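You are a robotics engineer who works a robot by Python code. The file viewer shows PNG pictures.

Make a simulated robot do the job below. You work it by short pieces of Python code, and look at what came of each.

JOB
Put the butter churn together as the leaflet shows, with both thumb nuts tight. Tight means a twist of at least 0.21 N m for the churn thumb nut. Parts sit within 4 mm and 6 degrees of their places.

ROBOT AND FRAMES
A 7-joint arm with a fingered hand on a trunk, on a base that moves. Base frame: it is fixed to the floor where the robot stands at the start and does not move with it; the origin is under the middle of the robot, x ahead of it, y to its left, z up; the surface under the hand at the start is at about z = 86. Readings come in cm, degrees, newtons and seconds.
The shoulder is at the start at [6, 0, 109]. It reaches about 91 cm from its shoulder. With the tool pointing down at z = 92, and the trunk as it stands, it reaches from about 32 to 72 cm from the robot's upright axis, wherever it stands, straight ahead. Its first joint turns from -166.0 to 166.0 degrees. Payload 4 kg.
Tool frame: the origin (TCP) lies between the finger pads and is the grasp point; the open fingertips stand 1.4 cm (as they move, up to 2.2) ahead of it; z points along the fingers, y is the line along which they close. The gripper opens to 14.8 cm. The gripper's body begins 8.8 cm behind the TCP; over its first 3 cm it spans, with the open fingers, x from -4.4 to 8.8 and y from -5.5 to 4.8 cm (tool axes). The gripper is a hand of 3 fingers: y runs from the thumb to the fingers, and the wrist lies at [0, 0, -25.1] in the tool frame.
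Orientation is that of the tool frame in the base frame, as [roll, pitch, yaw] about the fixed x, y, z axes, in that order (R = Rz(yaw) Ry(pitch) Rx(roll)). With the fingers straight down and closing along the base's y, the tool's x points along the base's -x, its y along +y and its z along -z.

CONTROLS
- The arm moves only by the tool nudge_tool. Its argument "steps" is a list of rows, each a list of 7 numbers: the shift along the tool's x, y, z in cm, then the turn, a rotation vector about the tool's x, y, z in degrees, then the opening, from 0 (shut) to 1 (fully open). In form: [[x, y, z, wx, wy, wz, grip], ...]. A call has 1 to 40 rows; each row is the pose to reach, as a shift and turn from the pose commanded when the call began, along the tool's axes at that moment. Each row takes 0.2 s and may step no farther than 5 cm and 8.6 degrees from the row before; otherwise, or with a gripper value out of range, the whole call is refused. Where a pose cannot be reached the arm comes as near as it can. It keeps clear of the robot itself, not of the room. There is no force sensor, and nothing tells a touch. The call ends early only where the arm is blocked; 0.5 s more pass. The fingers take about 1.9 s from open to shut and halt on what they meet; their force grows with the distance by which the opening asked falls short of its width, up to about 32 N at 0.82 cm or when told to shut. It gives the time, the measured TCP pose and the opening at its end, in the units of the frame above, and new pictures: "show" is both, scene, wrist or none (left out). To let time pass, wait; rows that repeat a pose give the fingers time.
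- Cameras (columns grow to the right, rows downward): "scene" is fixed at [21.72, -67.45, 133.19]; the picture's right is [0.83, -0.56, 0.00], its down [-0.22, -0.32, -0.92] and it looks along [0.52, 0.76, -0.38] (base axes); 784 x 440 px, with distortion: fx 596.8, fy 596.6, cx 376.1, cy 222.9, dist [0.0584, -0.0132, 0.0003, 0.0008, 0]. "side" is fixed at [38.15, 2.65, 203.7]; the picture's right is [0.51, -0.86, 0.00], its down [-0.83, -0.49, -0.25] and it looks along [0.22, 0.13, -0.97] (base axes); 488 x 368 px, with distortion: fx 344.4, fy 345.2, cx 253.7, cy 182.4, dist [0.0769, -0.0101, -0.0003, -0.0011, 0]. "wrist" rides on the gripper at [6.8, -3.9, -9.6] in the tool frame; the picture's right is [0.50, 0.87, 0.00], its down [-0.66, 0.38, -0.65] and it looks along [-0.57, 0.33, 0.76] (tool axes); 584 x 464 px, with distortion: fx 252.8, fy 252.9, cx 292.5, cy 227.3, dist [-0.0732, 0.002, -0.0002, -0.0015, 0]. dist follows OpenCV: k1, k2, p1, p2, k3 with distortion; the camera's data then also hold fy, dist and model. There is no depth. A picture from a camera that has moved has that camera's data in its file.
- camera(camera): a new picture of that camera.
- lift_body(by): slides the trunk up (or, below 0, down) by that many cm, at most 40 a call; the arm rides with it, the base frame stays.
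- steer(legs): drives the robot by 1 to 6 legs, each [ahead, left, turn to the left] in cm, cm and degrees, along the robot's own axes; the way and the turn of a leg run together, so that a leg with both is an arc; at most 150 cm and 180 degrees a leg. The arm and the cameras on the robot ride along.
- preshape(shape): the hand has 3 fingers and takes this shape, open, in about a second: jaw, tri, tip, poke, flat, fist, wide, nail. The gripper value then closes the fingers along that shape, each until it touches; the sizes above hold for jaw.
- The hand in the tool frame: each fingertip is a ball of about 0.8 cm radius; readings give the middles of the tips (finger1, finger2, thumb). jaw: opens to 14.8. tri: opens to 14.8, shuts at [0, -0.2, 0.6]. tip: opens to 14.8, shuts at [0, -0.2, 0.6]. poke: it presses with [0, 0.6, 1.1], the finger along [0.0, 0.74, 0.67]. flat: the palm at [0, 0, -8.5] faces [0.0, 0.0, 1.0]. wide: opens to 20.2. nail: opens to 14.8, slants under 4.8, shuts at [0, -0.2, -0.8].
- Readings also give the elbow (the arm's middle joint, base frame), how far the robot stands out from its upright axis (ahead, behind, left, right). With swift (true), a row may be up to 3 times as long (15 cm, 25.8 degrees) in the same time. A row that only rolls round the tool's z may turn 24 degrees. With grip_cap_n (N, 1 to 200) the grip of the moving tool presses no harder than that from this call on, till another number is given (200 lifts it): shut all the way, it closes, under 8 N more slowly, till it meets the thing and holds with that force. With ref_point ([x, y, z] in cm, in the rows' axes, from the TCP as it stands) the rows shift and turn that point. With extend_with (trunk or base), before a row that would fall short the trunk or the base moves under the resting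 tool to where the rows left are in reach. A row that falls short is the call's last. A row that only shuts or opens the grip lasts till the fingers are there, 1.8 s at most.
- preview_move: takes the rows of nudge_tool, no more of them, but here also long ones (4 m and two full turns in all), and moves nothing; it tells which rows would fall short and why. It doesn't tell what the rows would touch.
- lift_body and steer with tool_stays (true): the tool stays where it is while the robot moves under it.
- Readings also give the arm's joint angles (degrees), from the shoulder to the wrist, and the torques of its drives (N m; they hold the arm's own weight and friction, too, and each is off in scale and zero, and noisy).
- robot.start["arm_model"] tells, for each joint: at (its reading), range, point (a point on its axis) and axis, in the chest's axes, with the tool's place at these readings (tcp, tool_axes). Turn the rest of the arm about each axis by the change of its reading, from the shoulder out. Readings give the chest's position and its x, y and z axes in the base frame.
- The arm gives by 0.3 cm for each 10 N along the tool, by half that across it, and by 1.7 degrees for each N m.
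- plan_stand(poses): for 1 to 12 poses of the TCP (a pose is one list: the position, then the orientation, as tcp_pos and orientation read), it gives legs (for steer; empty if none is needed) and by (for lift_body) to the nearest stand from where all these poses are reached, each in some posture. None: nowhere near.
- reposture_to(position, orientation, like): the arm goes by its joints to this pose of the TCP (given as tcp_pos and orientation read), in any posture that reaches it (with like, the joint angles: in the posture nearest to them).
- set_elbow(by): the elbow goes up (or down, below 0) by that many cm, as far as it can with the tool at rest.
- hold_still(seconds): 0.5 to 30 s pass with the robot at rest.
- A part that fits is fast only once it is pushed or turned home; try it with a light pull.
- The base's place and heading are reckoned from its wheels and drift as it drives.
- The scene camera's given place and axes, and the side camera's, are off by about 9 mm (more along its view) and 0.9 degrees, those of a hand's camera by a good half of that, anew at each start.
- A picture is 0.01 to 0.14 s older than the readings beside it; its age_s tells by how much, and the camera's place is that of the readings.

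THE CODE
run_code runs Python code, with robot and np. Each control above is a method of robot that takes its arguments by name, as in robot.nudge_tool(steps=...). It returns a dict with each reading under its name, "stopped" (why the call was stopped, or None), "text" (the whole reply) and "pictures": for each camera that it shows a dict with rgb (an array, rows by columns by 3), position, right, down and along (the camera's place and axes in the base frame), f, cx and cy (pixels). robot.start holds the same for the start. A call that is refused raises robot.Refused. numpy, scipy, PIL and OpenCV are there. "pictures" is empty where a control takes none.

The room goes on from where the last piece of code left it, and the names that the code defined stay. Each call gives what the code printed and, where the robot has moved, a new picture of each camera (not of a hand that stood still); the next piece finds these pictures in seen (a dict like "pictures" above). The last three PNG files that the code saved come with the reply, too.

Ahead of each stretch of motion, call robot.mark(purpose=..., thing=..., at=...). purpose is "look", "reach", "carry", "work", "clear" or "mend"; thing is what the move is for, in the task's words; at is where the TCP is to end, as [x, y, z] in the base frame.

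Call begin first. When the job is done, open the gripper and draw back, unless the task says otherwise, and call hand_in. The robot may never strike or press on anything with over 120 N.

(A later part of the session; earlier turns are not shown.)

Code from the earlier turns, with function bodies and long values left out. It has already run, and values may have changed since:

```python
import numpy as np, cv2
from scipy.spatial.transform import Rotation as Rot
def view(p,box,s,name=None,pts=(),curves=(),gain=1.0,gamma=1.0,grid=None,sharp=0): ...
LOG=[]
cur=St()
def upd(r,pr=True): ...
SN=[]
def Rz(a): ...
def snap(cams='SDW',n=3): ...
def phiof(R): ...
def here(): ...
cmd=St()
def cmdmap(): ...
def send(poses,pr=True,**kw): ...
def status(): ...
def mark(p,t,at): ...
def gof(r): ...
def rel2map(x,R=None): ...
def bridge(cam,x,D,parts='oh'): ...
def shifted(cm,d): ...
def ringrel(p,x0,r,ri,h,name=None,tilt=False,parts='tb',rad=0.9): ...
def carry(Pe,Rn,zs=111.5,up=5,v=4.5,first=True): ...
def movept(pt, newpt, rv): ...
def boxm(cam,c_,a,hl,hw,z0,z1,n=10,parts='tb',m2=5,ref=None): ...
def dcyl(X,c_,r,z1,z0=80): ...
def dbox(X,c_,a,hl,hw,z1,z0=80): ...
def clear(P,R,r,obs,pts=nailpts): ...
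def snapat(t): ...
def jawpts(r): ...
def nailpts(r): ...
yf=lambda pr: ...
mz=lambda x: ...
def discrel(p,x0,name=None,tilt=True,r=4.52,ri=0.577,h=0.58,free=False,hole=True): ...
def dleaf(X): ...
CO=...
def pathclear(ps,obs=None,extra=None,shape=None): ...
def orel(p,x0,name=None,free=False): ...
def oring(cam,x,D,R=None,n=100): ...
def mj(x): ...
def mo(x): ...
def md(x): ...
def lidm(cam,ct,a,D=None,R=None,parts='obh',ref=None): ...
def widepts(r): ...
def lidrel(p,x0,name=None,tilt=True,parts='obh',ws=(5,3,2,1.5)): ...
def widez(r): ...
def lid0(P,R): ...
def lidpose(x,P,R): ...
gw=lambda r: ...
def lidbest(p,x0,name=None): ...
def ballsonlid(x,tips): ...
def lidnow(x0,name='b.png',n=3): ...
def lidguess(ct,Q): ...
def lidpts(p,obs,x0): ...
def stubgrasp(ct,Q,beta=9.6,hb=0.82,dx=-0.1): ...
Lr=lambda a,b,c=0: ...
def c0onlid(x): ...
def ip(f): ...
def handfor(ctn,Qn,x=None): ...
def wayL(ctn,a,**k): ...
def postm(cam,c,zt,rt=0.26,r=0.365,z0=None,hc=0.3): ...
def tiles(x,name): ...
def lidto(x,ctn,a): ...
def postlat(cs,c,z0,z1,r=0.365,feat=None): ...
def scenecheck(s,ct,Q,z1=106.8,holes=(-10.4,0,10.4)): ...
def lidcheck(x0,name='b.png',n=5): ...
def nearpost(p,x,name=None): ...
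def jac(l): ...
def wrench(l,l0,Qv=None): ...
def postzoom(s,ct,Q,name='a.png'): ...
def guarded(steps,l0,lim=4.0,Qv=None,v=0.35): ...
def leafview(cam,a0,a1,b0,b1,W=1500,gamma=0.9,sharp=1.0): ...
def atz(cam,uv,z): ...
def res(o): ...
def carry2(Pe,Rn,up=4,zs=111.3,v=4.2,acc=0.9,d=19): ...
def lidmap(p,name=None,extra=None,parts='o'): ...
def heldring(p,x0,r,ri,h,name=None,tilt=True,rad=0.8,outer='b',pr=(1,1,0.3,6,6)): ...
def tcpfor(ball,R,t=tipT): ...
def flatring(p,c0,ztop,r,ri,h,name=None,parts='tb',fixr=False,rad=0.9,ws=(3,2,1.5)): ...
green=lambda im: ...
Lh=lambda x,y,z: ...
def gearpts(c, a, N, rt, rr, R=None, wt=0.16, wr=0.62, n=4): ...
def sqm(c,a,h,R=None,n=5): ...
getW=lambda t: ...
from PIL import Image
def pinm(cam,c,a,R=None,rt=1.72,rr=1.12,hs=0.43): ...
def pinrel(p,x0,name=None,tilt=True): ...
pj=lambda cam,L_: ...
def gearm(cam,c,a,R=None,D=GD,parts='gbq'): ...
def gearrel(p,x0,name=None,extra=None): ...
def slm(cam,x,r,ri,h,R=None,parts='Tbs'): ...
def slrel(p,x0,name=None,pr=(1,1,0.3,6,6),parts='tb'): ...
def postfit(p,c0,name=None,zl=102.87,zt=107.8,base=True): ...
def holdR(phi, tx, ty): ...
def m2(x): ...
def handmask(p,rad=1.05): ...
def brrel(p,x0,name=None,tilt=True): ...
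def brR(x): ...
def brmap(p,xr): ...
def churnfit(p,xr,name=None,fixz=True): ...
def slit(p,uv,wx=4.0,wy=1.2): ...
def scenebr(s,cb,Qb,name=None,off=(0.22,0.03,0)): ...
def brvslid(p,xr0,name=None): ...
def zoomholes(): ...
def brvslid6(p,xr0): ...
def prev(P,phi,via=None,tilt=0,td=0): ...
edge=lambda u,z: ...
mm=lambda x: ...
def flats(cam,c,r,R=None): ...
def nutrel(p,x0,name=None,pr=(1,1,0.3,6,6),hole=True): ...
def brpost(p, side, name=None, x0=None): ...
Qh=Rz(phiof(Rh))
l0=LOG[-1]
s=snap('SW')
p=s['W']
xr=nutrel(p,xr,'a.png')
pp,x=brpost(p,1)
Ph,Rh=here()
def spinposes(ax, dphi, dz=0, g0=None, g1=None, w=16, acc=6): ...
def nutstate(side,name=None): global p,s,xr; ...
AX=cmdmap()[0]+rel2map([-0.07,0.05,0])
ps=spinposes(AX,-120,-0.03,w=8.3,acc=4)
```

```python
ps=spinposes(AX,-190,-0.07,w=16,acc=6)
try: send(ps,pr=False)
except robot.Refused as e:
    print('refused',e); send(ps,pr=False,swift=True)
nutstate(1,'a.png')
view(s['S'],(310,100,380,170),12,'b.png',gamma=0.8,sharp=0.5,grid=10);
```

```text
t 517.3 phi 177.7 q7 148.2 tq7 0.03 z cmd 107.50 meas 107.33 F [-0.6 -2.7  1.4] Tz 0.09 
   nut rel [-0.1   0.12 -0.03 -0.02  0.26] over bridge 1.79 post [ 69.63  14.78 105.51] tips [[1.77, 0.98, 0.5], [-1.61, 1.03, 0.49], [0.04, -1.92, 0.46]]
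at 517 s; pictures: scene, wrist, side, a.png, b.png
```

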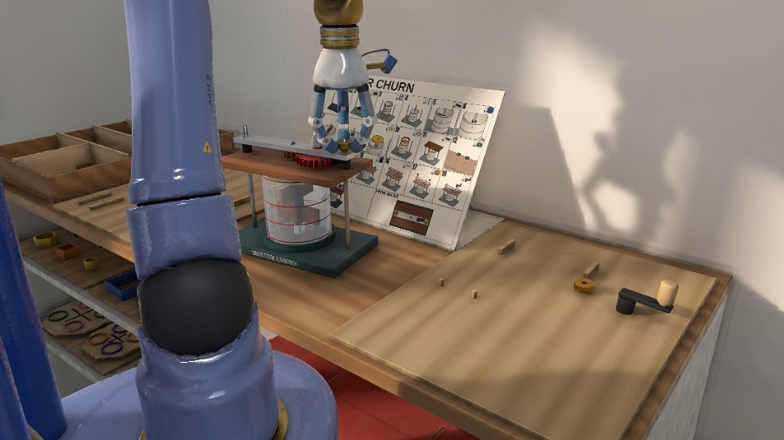

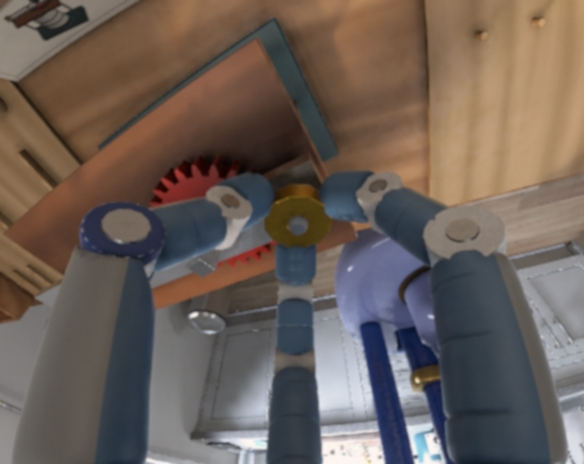

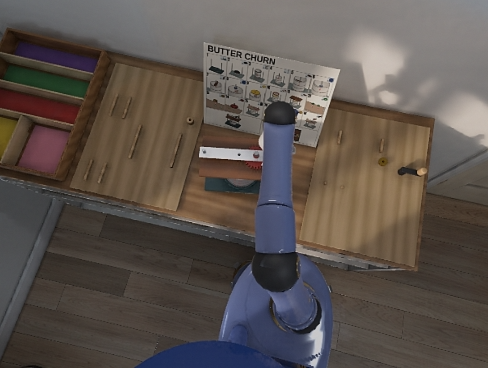

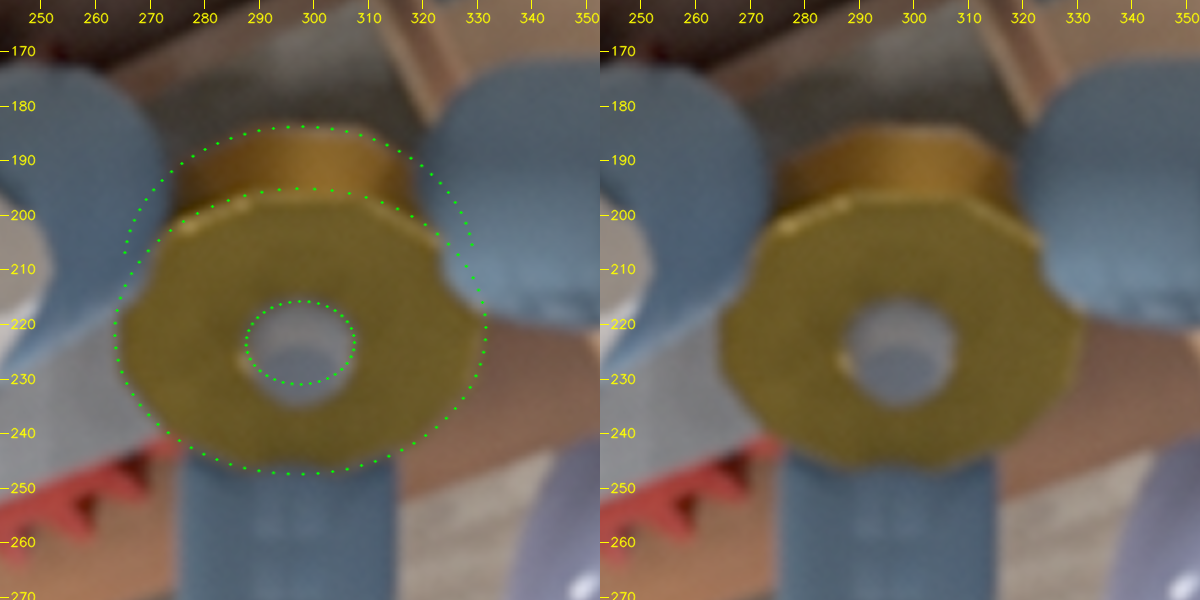

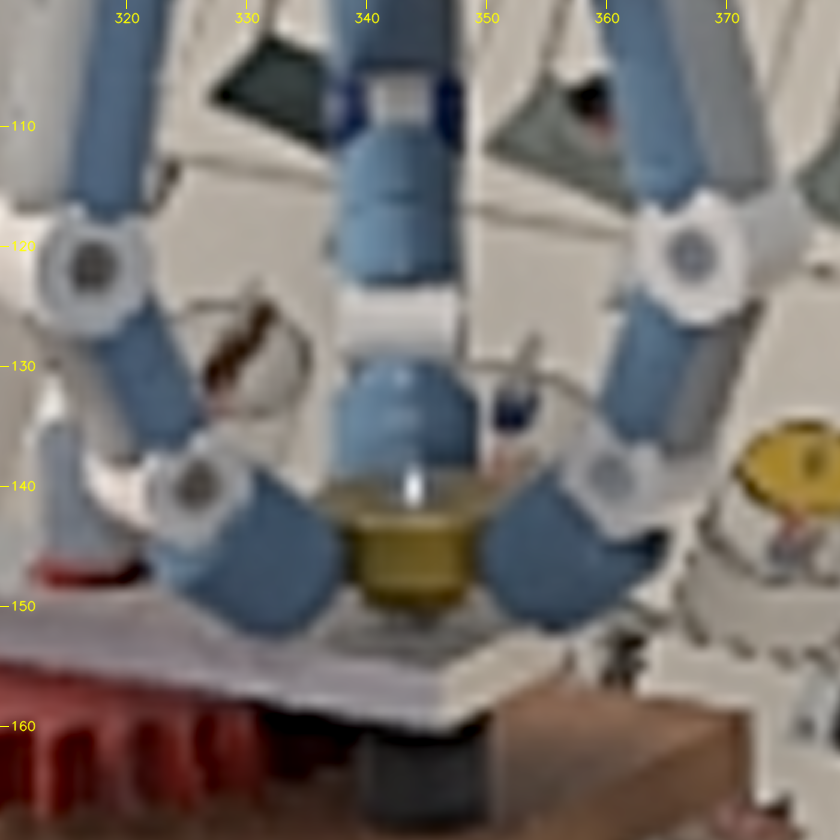

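```python
def rewind(ax,dphi,zg,lift=1.3,ropen=2.65,cap=8):
    Pc,Rc=cmdmap(); send([(Pc,Rc,gof(ropen))],pr=False)
    ps=spinposes(ax,dphi,0,w=22,acc=7); n=len(ps); o=[]; a0=0; Rp_=Rc; A=0
    for i,(P,R,g) in enumerate(ps):
        A+=np.degrees(Rot.from_matrix(R@Rp_.T).magnitude()); Rp_=R
        f=min(1,(i+1)/2); xy=np.array(ax[:2])*f+P[:2]*(1-f); o.append([np.array([xy[0],xy[1],Pc[2]]),R,g])
    if lift:
        o=[[Pc+[0,0,lift*0.6],Rc,o[0][2]]]+o
        for q in o[1:]: q[0][2]=Pc[2]+lift
        o+=[[np.array([ax[0],ax[1],zg+0.45*(Pc[2]+lift-zg)]),o[-1][1],o[-1][2]],[np.array([ax[0],ax[1],zg]),o[-1][1],o[-1][2]]]
    else:
        for i,q in enumerate(o): q[0][2]=Pc[2]+(zg-Pc[2])*(i+1)/n
    o=[tuple(q) for q in o]
    return o
def regrip(cap):
    Pc,Rc=cmdmap(); send([(Pc,Rc,0)]*3,pr=False,grip_cap_n=cap)
o=rewind(AX,318,107.62); print(cur.r['fingertips'])
print(pathclear(o,{'gear':CO['gear'],'sq':lambda X:dbox(X,Lh(5.14,0,0),-55.3,0.55,0.55,107.8)},shape='jaw'))
for P,R,g in o: print(P.round(2),round(phiof(R),1))
```

```text
[[2.35, 1.29, 0.65], [-2.25, 1.31, 0.48], [-0.04, -2.63, 0.58]]
{'gear': (0.3, 19), 'sq': (0.36, 19)}
[ 69.75  14.65 108.28] 178.0
[ 69.78  14.61 108.8 ] -175.6
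[ 69.82  14.59 108.8 ] -162.4
[ 69.82  14.59 108.8 ] -142.6
[ 69.82  14.59 108.8 ] -120.8
[ 69.82  14.59 108.8 ] -99.1
[ 69.82  14.59 108.8 ] -77.3
[ 69.82  14.59 108.8 ] -55.6
[ 69.82  14.59 108.8 ] -33.9
[ 69.82  14.59 108.8 ] -12.1
[ 69.82  14.59 108.8 ] 9.6
[ 69.82  14.59 108.8 ] 31.3
[ 69.82  14.59 108.8 ] 53.1
[ 69.82  14.59 108.8 ] 74.8
[ 69.82  14.59 108.8 ] 96.6
[ 69.82  14.59 108.8 ] 116.4
[ 69.82  14.59 108.8 ] 129.6
[ 69.82  14.59 108.8 ] 136.0
[ 69.82  14.59 108.15] 136.0
[ 69.82  14.59 107.62] 136.0
at 519 s; pictures: scene, wrist, side
```

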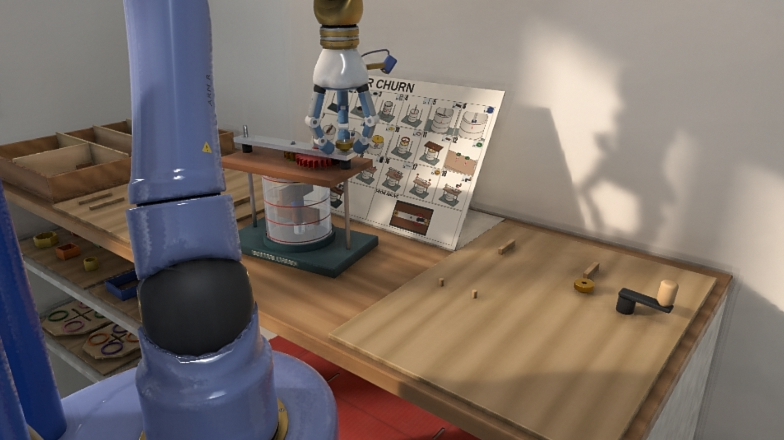

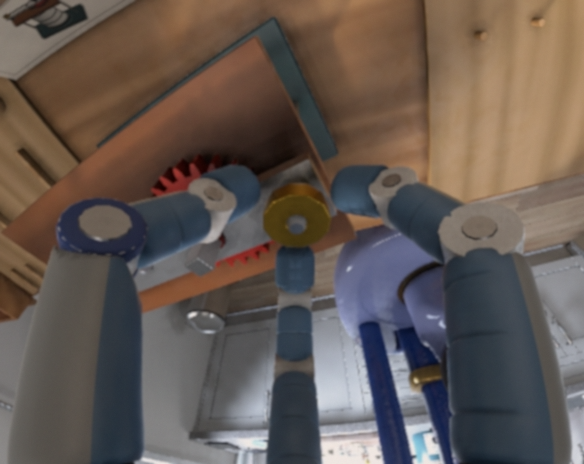

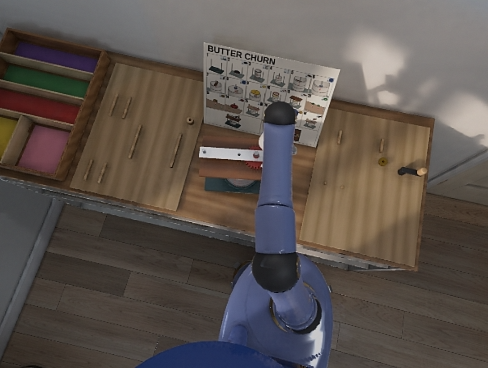

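```python
def sendspin(poses,pr=False,**kw):
    P0,R0=cmdmap(); rows=[]; A=0; Rp_=R0; axz=R0.T@[0,0,1]
    for P,R,g in poses:
        A+=np.degrees(Rot.from_matrix(R@Rp_.T).as_rotvec()[2]); Rp_=R
        rows.append([*map(float,(P-P0)@R0),*map(float,axz*A),float(np.clip(g,0,1))])
    r=robot.nudge_tool(steps=rows,**kw); upd(r,False)
    cmd.P=cmd.P+cmd.R@np.array(rows[-1][:3]); cmd.R=cmd.R@Rot.from_rotvec(np.radians(rows[-1][3:6])).as_matrix(); cmd.g=rows[-1][6]
    LOG[-1]['cmdP']=cmd.P.copy(); LOG[-1]['cmdR']=cmd.R.copy()
    if r['stopped']: print('STOPPED',r['text'])
    if pr: status()
    return r
def backposes(ax,dphi,zg,lift=1.3):
    Pc,Rc=cmdmap(); g=cmd.g; T=lambda z:np.array([ax[0],ax[1],z]); Rs=[R for P,R,_ in spinposes(ax,dphi,0,w=22,acc=7)]
    if not lift: return [(T(zg),R,g) for R in Rs]
    zt=Pc[2]+lift
    return [(T(Pc[2]+0.6*lift),Rc,g)]+[(T(zt),R,g) for R in Rs]+[(T(zg+0.45*(zt-zg)),Rs[-1],g),(T(zg),Rs[-1],g)]
o=backposes(AX,318,107.62)
try: sendspin(o,pr=True)
except robot.Refused as e: print('refused',e); raise
lf=LOG[-1]
regrip(8); nutstate(1)
```

```text
t 523.2 map [ 69.8   14.59 107.32] phi 135.9 meas-cmd [-0.02 -0.   -0.3 ] [ 0.16  0.15 -0.13] w 3.77 g 0.250 
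  q [-28.4, 14.3, -7.4, 85.9, 2.1, 80.0, -158.4] tq [-0.13, -11.72, 0.0, -6.97, -0.01, -0.1, 0.01] chest z 102.96 
  tips [[2.35, 1.29, 0.65], [-2.19, 1.34, 0.58], [-0.04, -2.63, 0.58]]
t 524.4 phi 135.8 q7 -158.4 tq7 -0.03 z cmd 107.62 meas 107.39 F [-0.4  0.1  0.4] Tz 0.03 
   nut rel [-0.3   0.03  0.25  4.46  0.51] over bridge 2.08 post [ 69.68  14.69 105.56] tips [[1.69, 1.03, 0.55], [-1.65, 0.9, 0.52], [-0.03, -1.96, 0.64]]
at 524 s; pictures: scene, wrist, side
```

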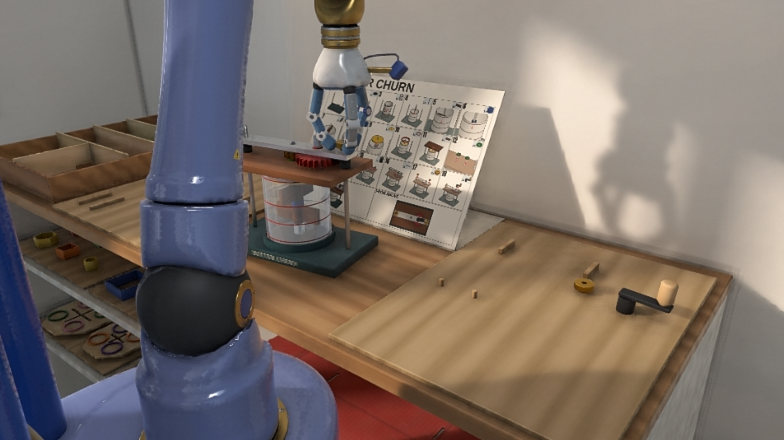

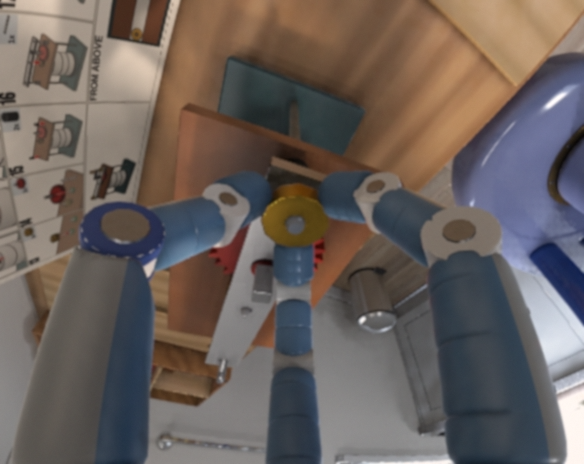

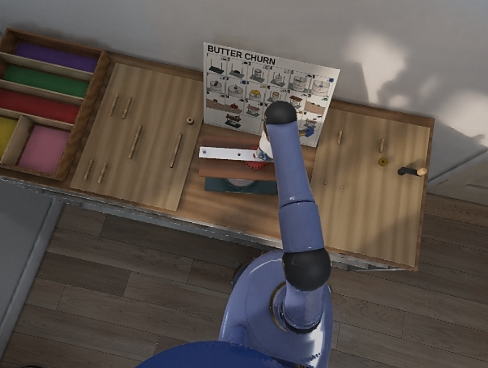

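```python
l0=lf
ps=spinposes(AX,-318,-0.105,w=18,acc=6); sendspin(ps)
xr=np.array([-0.05,0.03,-0.1,0,0]); nutstate(1,'a.png')
view(s['S'],(310,100,380,170),12,'b.png',gamma=0.8,sharp=0.5,grid=10);
```

```text
t 529.3 phi 178.0 q7 148.1 tq7 -0.02 z cmd 107.52 meas 107.52 F [ 4.1 -1.3 -1.7] Tz -0.03 
   nut rel [-0.09  0.07 -0.06  1.18  1.39] over bridge 1.70 post [ 69.66  14.74 105.75] tips [[1.76, 1.0, 0.39], [-1.68, 1.03, 0.46], [-0.03, -1.96, 0.64]]
at 529 s; pictures: scene, wrist, side, a.png, b.png
```

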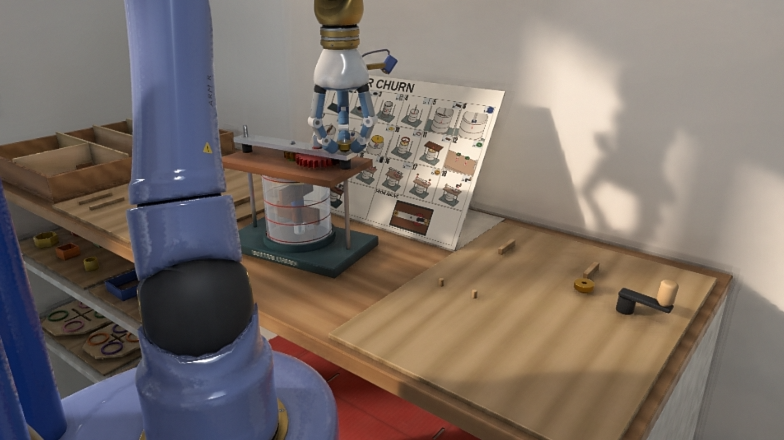

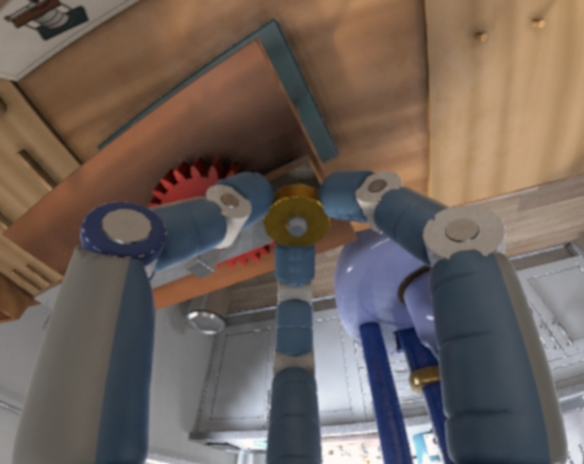

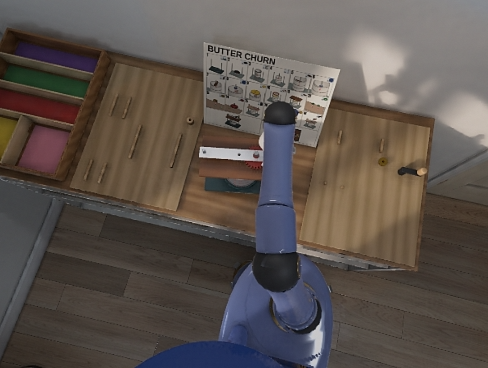

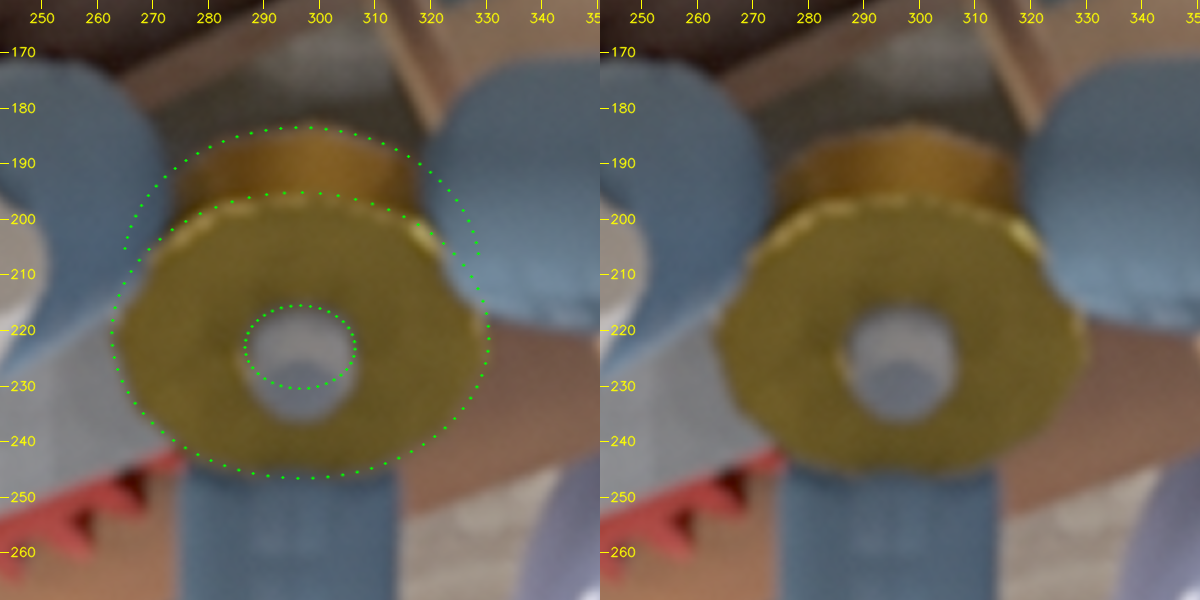

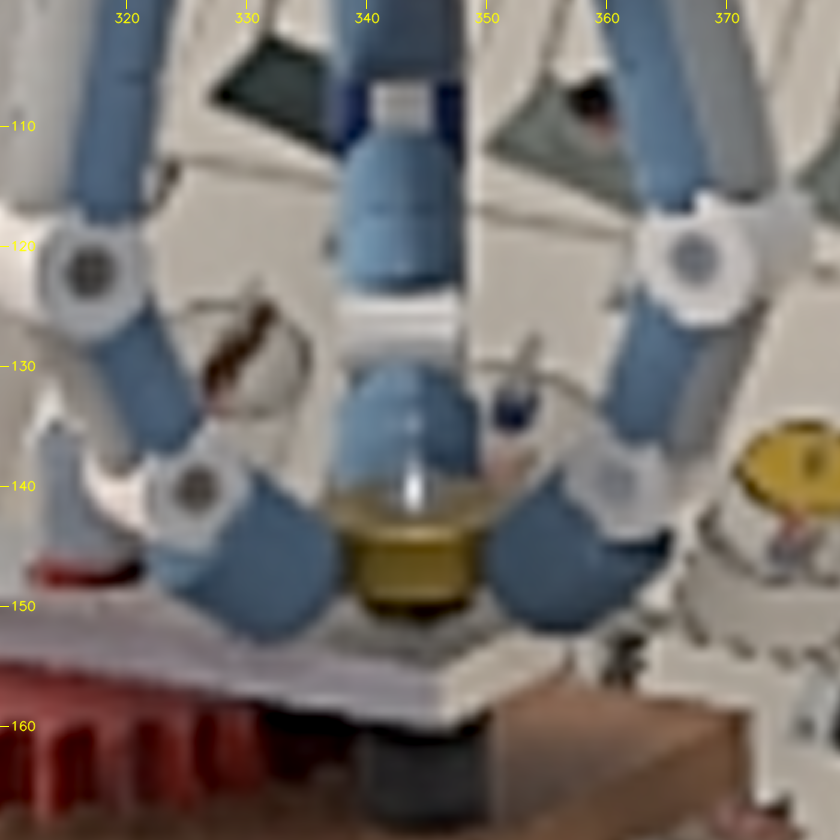

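```python
Pc,Rc=cmdmap(); send([(Pc,Rc,gof(2.65))],pr=False); print('free tq',cur.r['joint torques'][6])
sendspin(backposes(AX,318,107.52)); l0=LOG[-1]; print('free tq',cur.r['joint torques'][6])
regrip(8)
for k in range(4):
    sendspin(spinposes(AX,-79.5,-0.03,w=16,acc=6)); t7=cur.r['joint torques'][6]
    print('phi %.1f'%phiof(cmdmap()[1]),'q7',cur.r['joint angles'][6],'tq7',t7,cur.r['fingertips'])
    if t7>0.11: break
nutstate(1,'a.png')
view(s['S'],(310,100,380,170),12,'b.png',gamma=0.8,sharp=0.5,grid=10);
```

```text
free tq -0.02
free tq 0.01
phi 56.5 q7 -80.6 tq7 -0.02 [[1.78, 0.9, 0.56], [-1.63, 0.97, 0.51], [-0.01, -2.01, 0.59]]
phi -23.0 q7 -3.4 tq7 -0.01 [[1.72, 0.93, 0.45], [-1.63, 0.97, 0.51], [-0.01, -2.01, 0.59]]
phi -102.5 q7 73.2 tq7 0.0 [[1.72, 0.93, 0.45], [-1.63, 0.97, 0.51], [-0.01, -2.01, 0.59]]
phi 178.0 q7 147.8 tq7 0.0 [[1.82, 0.91, 0.62], [-1.63, 0.97, 0.51], [-0.01, -2.01, 0.59]]
t 544.0 phi 178.0 q7 147.8 tq7 0.0 z cmd 107.40 meas 107.32 F [ 3.5 -1.9  2.9] Tz -0.01 
   nut rel [-0.05  0.07 -0.12 -1.61  0.35] over bridge 1.60 post [ 69.64  14.58 105.6 ] tips [[1.82, 0.91, 0.62], [-1.63, 0.97, 0.51], [-0.01, -2.01, 0.59]]
at 544 s; pictures: scene, wrist, side, a.png, b.png
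```

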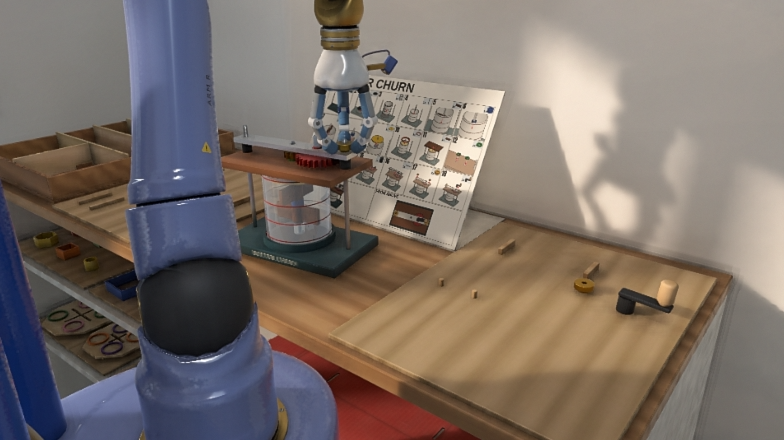

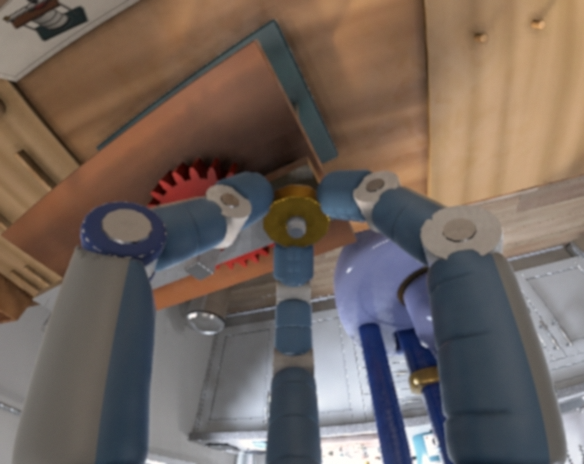

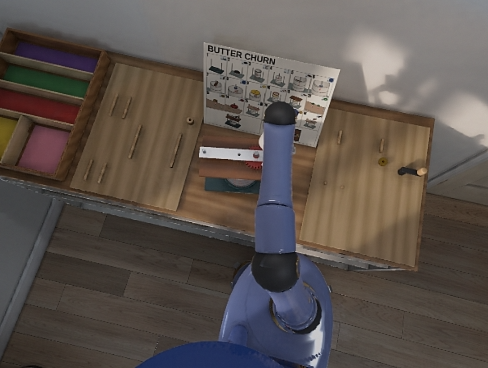

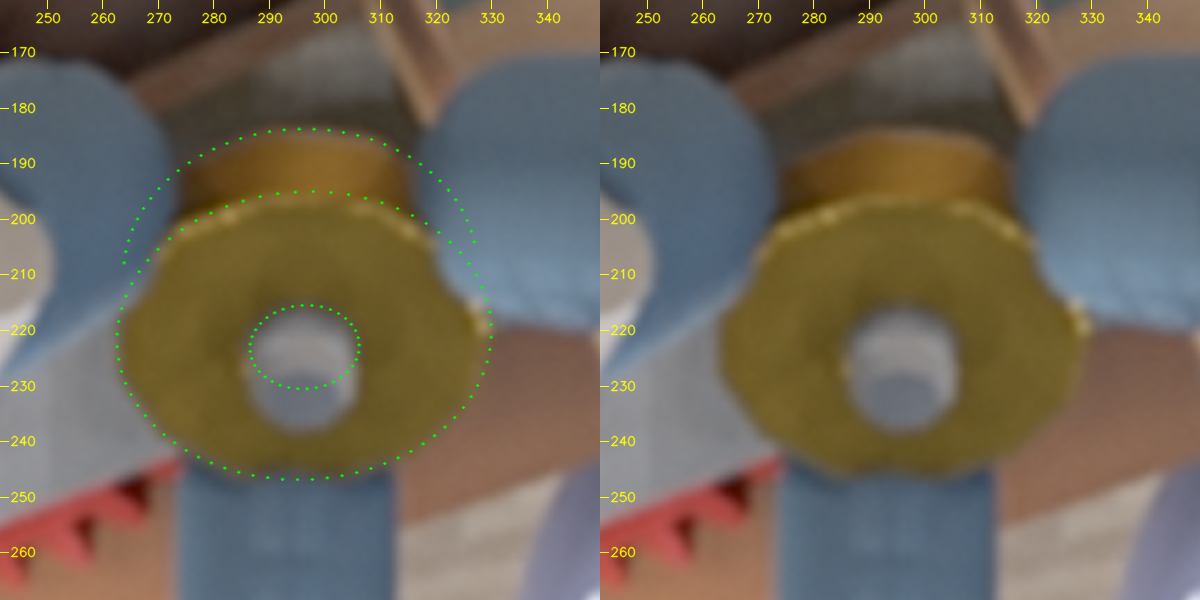

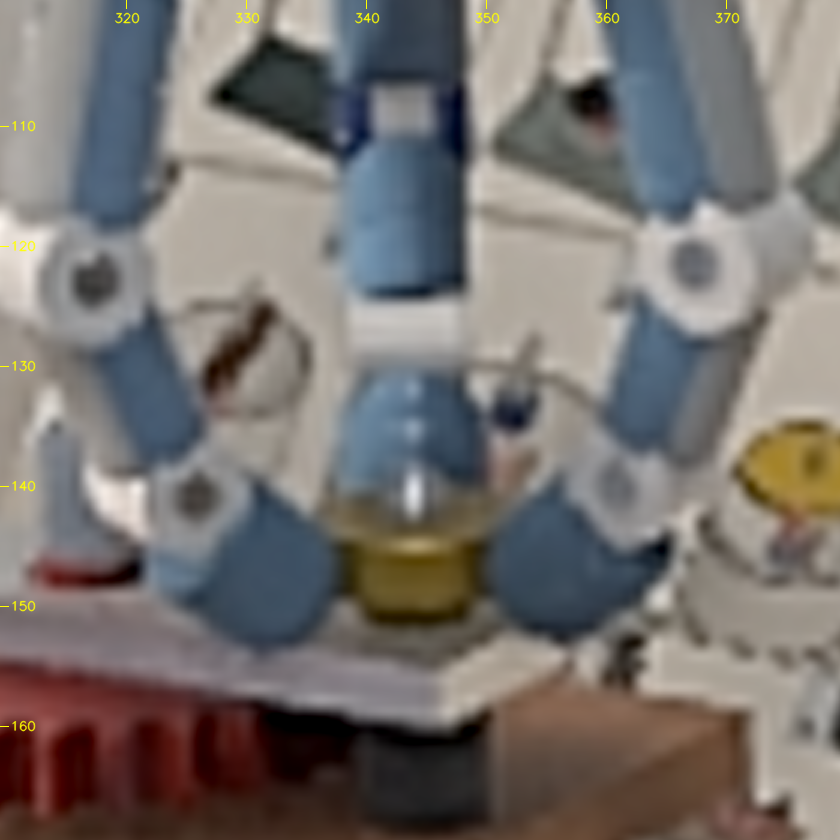

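```python
Pc,Rc=cmdmap(); send([(Pc,Rc,gof(2.65))],pr=False)
sendspin(backposes(AX,318,107.42)); l0=LOG[-1]; print('free tq',cur.r['joint torques'][6])
regrip(8)
for k in range(4):
    sendspin(spinposes(AX,-79.5,-0.03,w=16,acc=6)); t7=cur.r['joint torques'][6]
    print('phi %.1f'%phiof(cmdmap()[1]),'q7',cur.r['joint angles'][6],'tq7',t7,cur.r['fingertips'])
    if t7>0.09: break
nutstate(1,'a.png')
view(s['S'],(310,100,380,170),12,'b.png',gamma=0.8,sharp=0.5,grid=10);
```

```text
free tq 0.01
phi 56.5 q7 -81.0 tq7 0.01 [[1.68, 0.97, 0.57], [-1.75, 0.96, 0.5], [0.02, -1.97, 0.62]]
phi -23.0 q7 -2.9 tq7 0.01 [[1.68, 0.97, 0.57], [-1.75, 0.96, 0.5], [0.02, -1.97, 0.62]]
phi -102.5 q7 73.0 tq7 0.02 [[1.68, 0.97, 0.57], [-1.75, 0.96, 0.5], [0.02, -1.97, 0.62]]
phi 178.0 q7 147.7 tq7 0.01 [[1.68, 0.97, 0.57], [-1.75, 0.96, 0.5], [-0.03, -1.94, 0.6]]
t 558.2 phi 177.5 q7 147.7 tq7 0.01 z cmd 107.30 meas 107.20 F [ 4.1 -2.4 -1. ] Tz 0.0 
   nut rel [-0.03  0.07 -0.08  0.25  1.3 ] over bridge 1.38 post [ 69.73  14.62 105.74] tips [[1.68, 0.97, 0.57], [-1.75, 0.96, 0.5], [-0.03, -1.94, 0.6]]
at 558 s; pictures: scene, wrist, side, a.png, b.png
```

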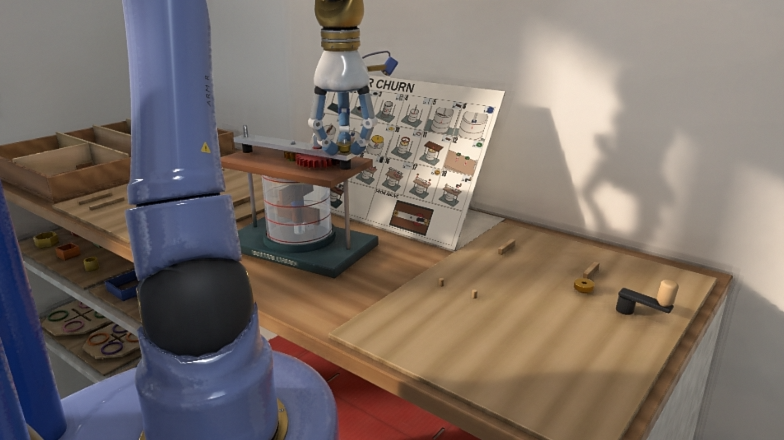

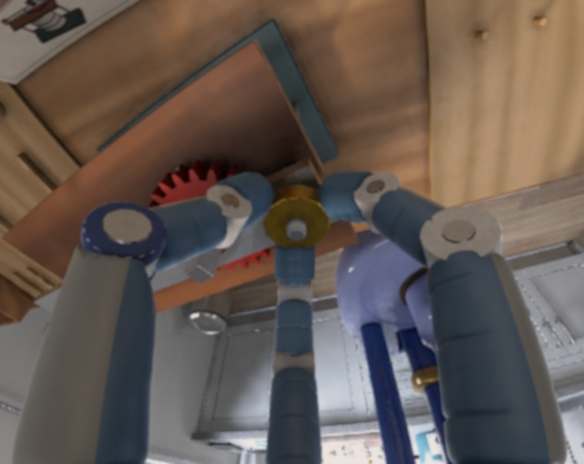

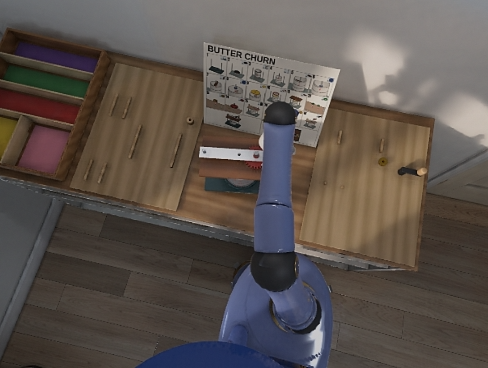

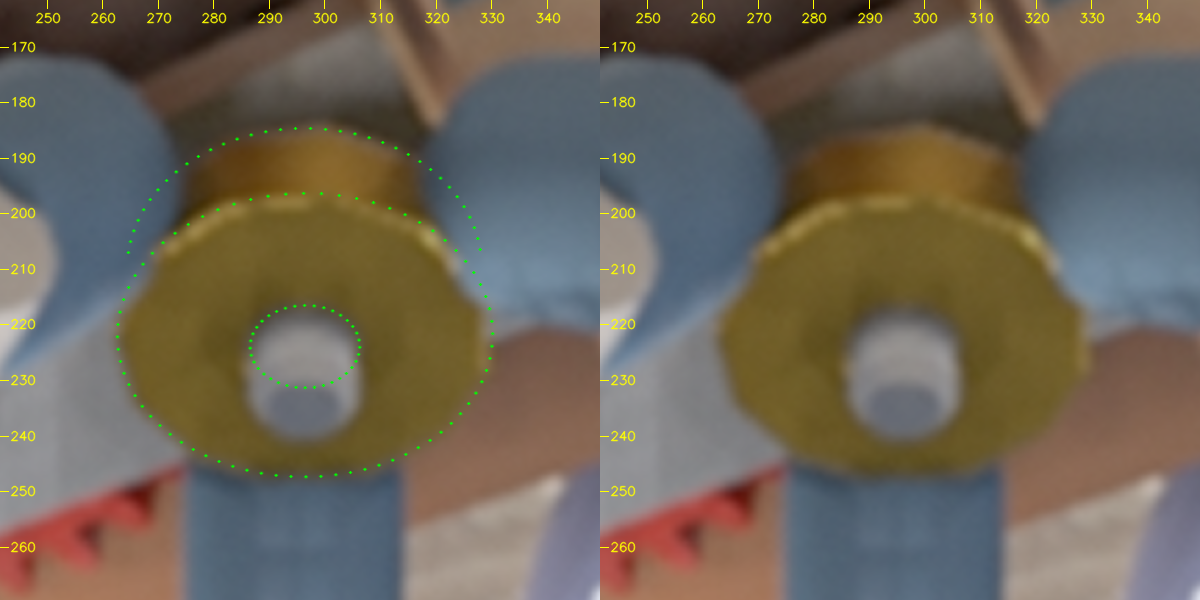

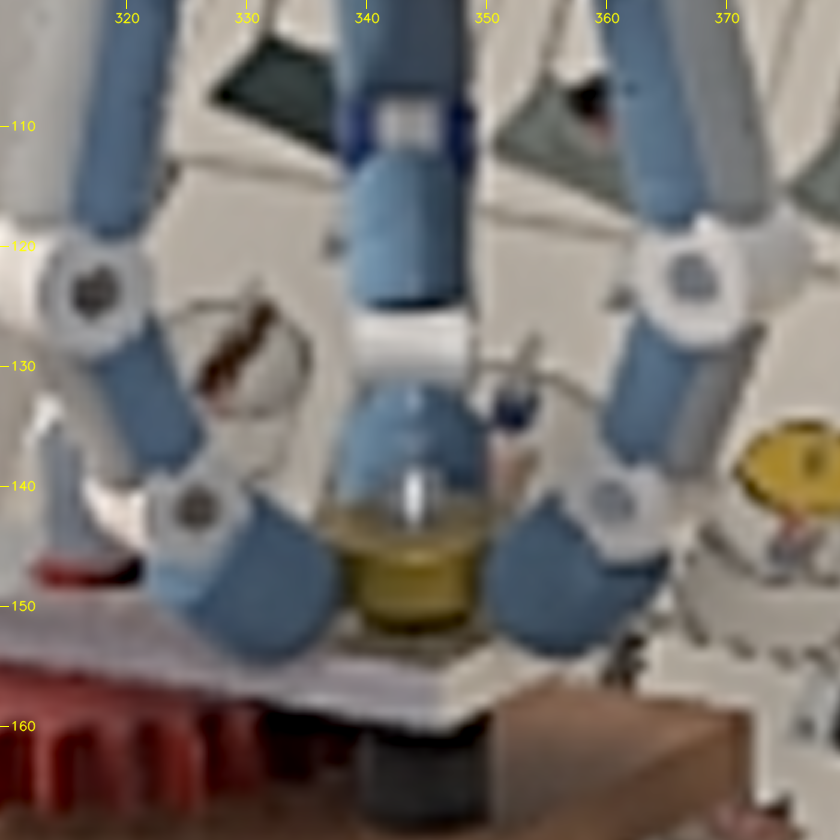

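```python
Pc,Rc=cmdmap(); send([(Pc,Rc,gof(2.65))],pr=False)
sendspin(backposes(AX,318,107.35)); l0=LOG[-1]; print('free tq',cur.r['joint torques'][6])
regrip(8)
for k in range(8):
    sendspin(spinposes(AX,-39.7,-0.008,w=14,acc=6)); t7=cur.r['joint torques'][6]
    print('phi %.1f'%phiof(cmdmap()[1]),'q7',cur.r['joint angles'][6],'tq7',t7,cur.r['fingertips'])
    if t7>0.08: break
nutstate(1,'a.png')
view(s['S'],(310,100,380,170),12,'b.png',gamma=0.8,sharp=0.5,grid=10);
```

```text
free tq 0.02
phi 96.3 q7 -119.4 tq7 0.02 [[1.79, 1.02, 0.65], [-1.72, 0.92, 0.55], [-0.03, -1.96, 0.55]]
phi 56.6 q7 -81.1 tq7 0.0 [[1.79, 1.02, 0.65], [-1.72, 0.92, 0.55], [-0.03, -1.96, 0.55]]
phi 16.9 q7 -42.1 tq7 0.01 [[1.78, 0.95, 0.52], [-1.72, 0.92, 0.55], [-0.03, -1.96, 0.55]]
phi -22.8 q7 -3.6 tq7 0.03 [[1.78, 0.95, 0.52], [-1.72, 0.92, 0.55], [-0.03, -1.96, 0.55]]
phi -62.5 q7 34.5 tq7 0.02 [[1.78, 0.95, 0.52], [-1.72, 0.92, 0.55], [-0.03, -1.96, 0.55]]
phi -102.2 q7 72.5 tq7 0.01 [[1.78, 0.95, 0.52], [-1.72, 0.92, 0.55], [-0.03, -1.96, 0.55]]
phi -141.9 q7 109.7 tq7 -0.01 [[1.76, 1.0, 0.48], [-1.72, 0.92, 0.55], [-0.03, -1.96, 0.55]]
phi 178.4 q7 147.2 tq7 0.0 [[1.87, 0.99, 0.57], [-1.72, 0.92, 0.55], [0.06, -1.89, 0.64]]
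t 576.8 phi 178.0 q7 147.2 tq7 0.0 z cmd 107.29 meas 107.18 F [ 2.4 -4.3 -2.6] Tz -0.01 
   nut rel [-0.04  0.07 -0.2  -0.61  0.62] over bridge 1.26 post [ 69.81  14.77 105.71] tips [[1.87, 0.99, 0.57], [-1.72, 0.92, 0.55], [0.06, -1.89, 0.64]]
at 577 s; pictures: scene, wrist, side, a.png, b.png
```

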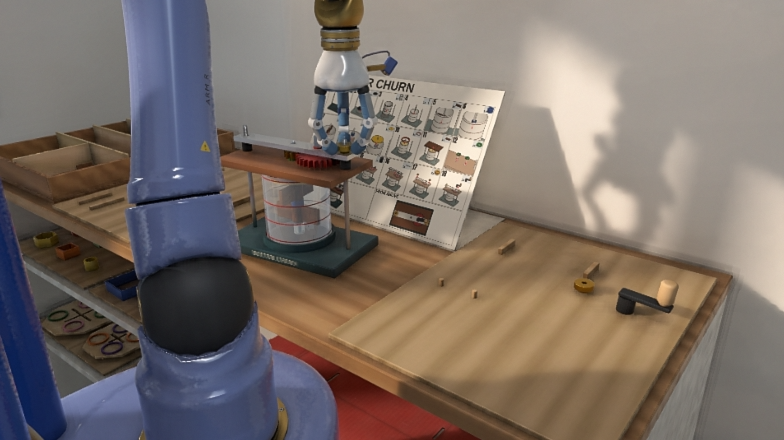

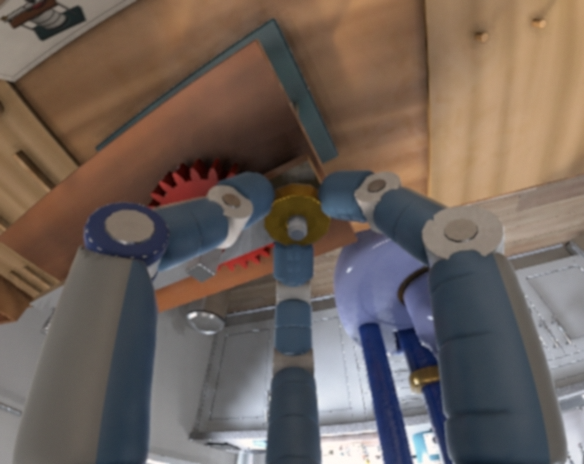

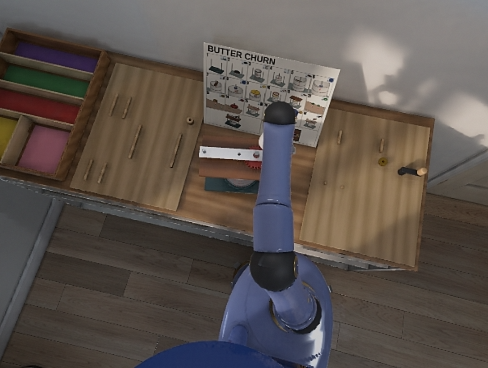

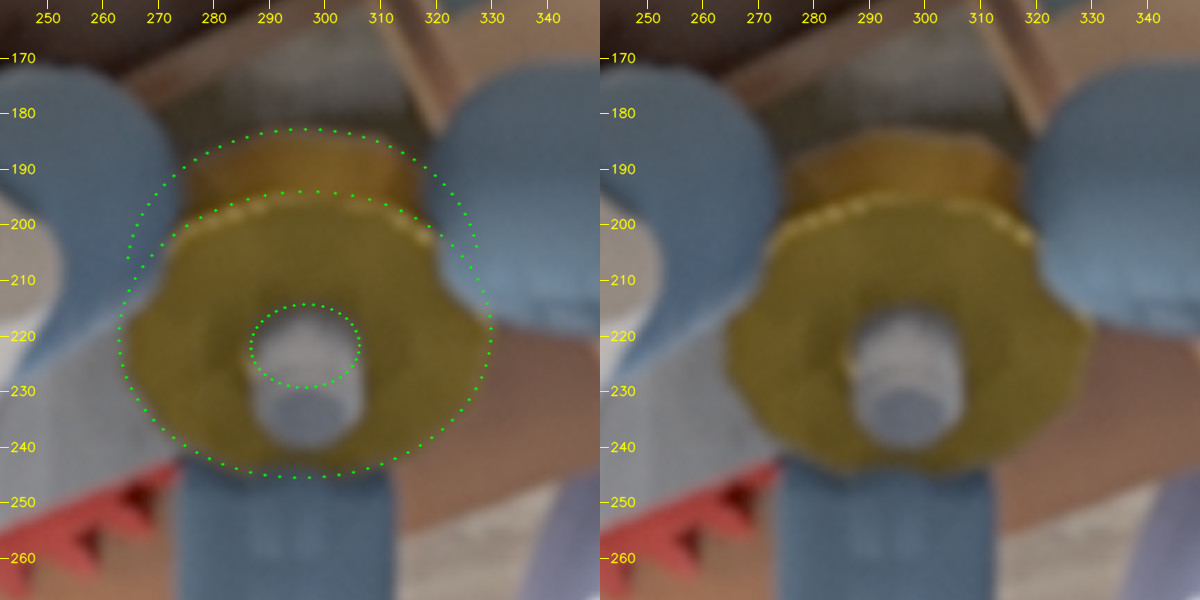

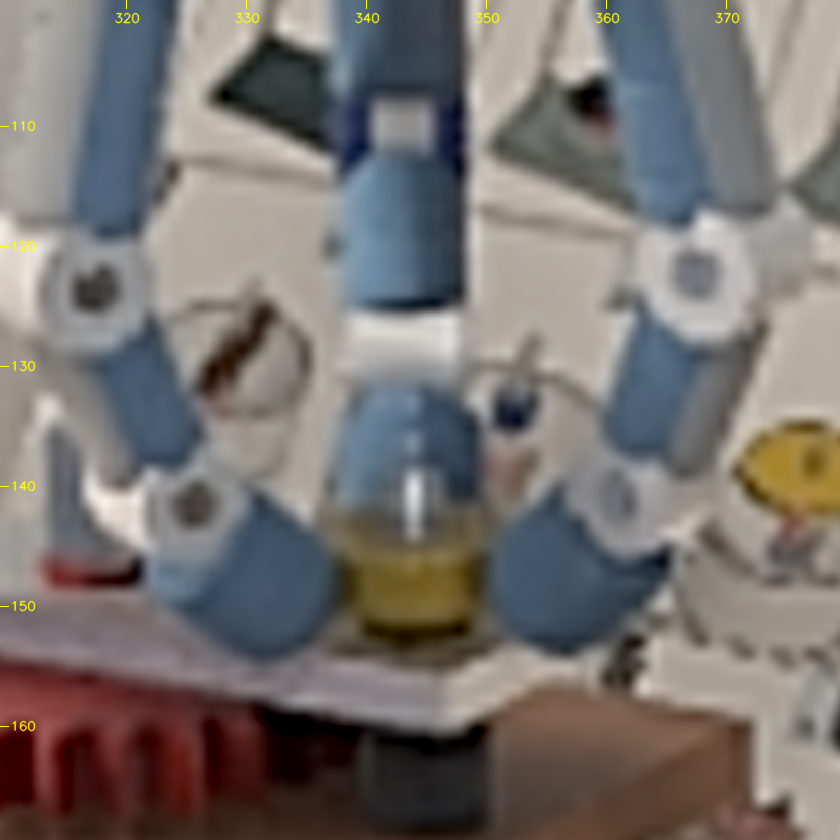

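```python
def shift(pa,pb,box):
    x0,y0,x1,y1=box; f=lambda p_:p_['f32'].astype(np.float32).mean(2)
    A=f(pa)[y0:y1,x0:x1]; B=f(pb)[y0:y1,x0:x1]; Wm=np.eye(2,3,dtype=np.float32)
    try:
        cc,Wm=cv2.findTransformECC(A,B,Wm,cv2.MOTION_TRANSLATION,(3,100,1e-6),None,1); return np.round(Wm[:,2],2),round(cc,3)
    except Exception as e: return None
SS=[s_['S'] for s_ in SN if 'S' in s_ and s_['S']['clock']>=496]
boxes={'baseR':(325,250,382,280),'baseF':(255,252,310,272),'lidcorner':(318,172,345,190),'lidback':(358,154,378,176),'sleeveR':(336,161,354,172),'brL':(232,128,262,156),'topL':(238,120,252,134),'leaf':(440,100,490,160)}
for p_ in SS[3:]: print(p_['clock'],{k:(shift(SS[3],p_,b) or [None])[0] for k,b in boxes.items()})
t=[view(p_,(225,110,385,200),5.5,gamma=0.8,sharp=0.5,grid=10) for p_ in (SS[-4],SS[-1])]
Image.fromarray(np.vstack(t)).save('a.png')
```

```text
505.7 {'baseR': array([ 0., -0.], dtype=float32), 'baseF': array([0., 0.], dtype=float32), 'lidcorner': array([ 0., -0.], dtype=float32), 'lidback': array([-0.,  0.], dtype=float32), 'sleeveR': array([-0.,  0.], dtype=float32), 'brL': array([0., 0.], dtype=float32), 'topL': array([-0., -0.], dtype=float32), 'leaf': array([0., 0.], dtype=float32)}
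507.8 {'baseR': array([-0.02, -0.  ], dtype=float32), 'baseF': array([-0.  ,  0.01], dtype=float32), 'lidcorner': array([ 0.  , -0.06], dtype=float32), 'lidback': array([-0.02, -0.02], dtype=float32), 'sleeveR': array([-0.  , -0.11], dtype=float32), 'brL': array([0.01, 0.05], dtype=float32), 'topL': array([-0.09, -0.03], dtype=float32), 'leaf': array([-0., -0.], dtype=float32)}
509.9 {'baseR': array([-0.03,  0.  ], dtype=float32), 'baseF': array([0., 0.], dtype=float32), 'lidcorner': array([ 0.02, -0.02], dtype=float32), 'lidback': array([ 0., -0.], dtype=float32), 'sleeveR': array([ 0.04, -0.1 ], dtype=float32), 'brL': array([0.21, 0.05], dtype=float32), 'topL': array([0.03, 0.05], dtype=float32), 'leaf': array([-0., -0.], dtype=float32)}
510.2 {'baseR': array([-0.01, -0.02], dtype=float32), 'baseF': array([-0.01,  0.  ], dtype=float32), 'lidcorner': array([ 0.03, -0.01], dtype=float32), 'lidback': array([-0., -0.], dtype=float32), 'sleeveR': array([ 0.04, -0.12], dtype=float32), 'brL': array([0.17, 0.02], dtype=float32), 'topL': array([0.  , 0.15], dtype=float32), 'leaf': array([-0., -0.], dtype=float32)}
513.7 {'baseR': array([-0.06, -0.05], dtype=float32), 'baseF': array([-0.03, -0.01], dtype=float32), 'lidcorner': array([ 0.01, -0.03], dtype=float32), 'lidback': array([-0.02, -0.05], dtype=float32), 'sleeveR': array([-0.01, -0.  ], dtype=float32), 'brL': array([-0.56, -0.14], dtype=float32), 'topL': None, 'leaf': array([-0., -0.], dtype=float32)}
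517.3 {'baseR': array([-0.08, -0.04], dtype=float32), 'baseF': array([-0.  , -0.02], dtype=float32), 'lidcorner': array([ 0.01, -0.03], dtype=float32), 'lidback': array([-0.  , -0.09], dtype=float32), 'sleeveR': array([0.01, 0.01], dtype=float32), 'brL': array([-0.36, -0.03], dtype=float32), 'topL': None, 'leaf': array([-0., -0.], dtype=float32)}
524.4 {'baseR': array([-0.05, -0.01], dtype=float32), 'baseF': array([-0.  , -0.01], dtype=float32), 'lidcorner': array([ 0.  , -0.02], dtype=float32), 'lidback': array([ 0.03, -0.02], dtype=float32), 'sleeveR': array([ 0.02, -0.01], dtype=float32), 'brL': array([-0.02,  0.01], dtype=float32), 'topL': array([-0.04, -0.05], dtype=float32), 'leaf': array([-0., -0.], dtype=float32)}
529.3 {'baseR': array([-0.07, -0.08], dtype=float32), 'baseF': array([-0.02, -0.03], dtype=float32), 'lidcorner': array([ 0.02, -0.1 ], dtype=float32), 'lidback': array([-0.04, -0.11], dtype=float32), 'sleeveR': array([ 0.03, -0.17], dtype=float32), 'brL': array([-0.31, -0.01], dtype=float32), 'topL': None, 'leaf': array([-0., -0.], dtype=float32)}
544.0 {'baseR': array([-0.08, -0.04], dtype=float32), 'baseF': array([-0.01, -0.03], dtype=float32), 'lidcorner': array([-0.  , -0.11], dtype=float32), 'lidback': array([-0.05, -0.1 ], dtype=float32), 'sleeveR': array([ 0.05, -0.14], dtype=float32), 'brL': array([-0.32, -0.01], dtype=float32), 'topL': None, 'leaf': array([-0., -0.], dtype=float32)}
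558.2 {'baseR': array([-0.07, -0.05], dtype=float32), 'baseF': array([-0.02, -0.02], dtype=float32), 'lidcorner': array([ 0.04, -0.04], dtype=float32), 'lidback': array([ 0.  , -0.09], dtype=float32), 'sleeveR': array([ 0.22, -0.28], dtype=float32), 'brL': array([-0.25, -0.06], dtype=float32), 'topL': None, 'leaf': array([-0., -0.], dtype=float32)}
576.8 {'baseR': array([-0.11, -0.06], dtype=float32), 'baseF': array([-0.01, -0.02], dtype=float32), 'lidcorner': array([-0.03,  0.2 ], dtype=float32), 'lidback': array([-0.03,  0.12], dtype=float32), 'sleeveR': array([0.03, 0.3 ], dtype=float32), 'brL': array([-0.4 , -1.26], dtype=float32), 'topL': None, 'leaf': array([-0., -0.], dtype=float32)}
at 577 s; pictures: a.png
```

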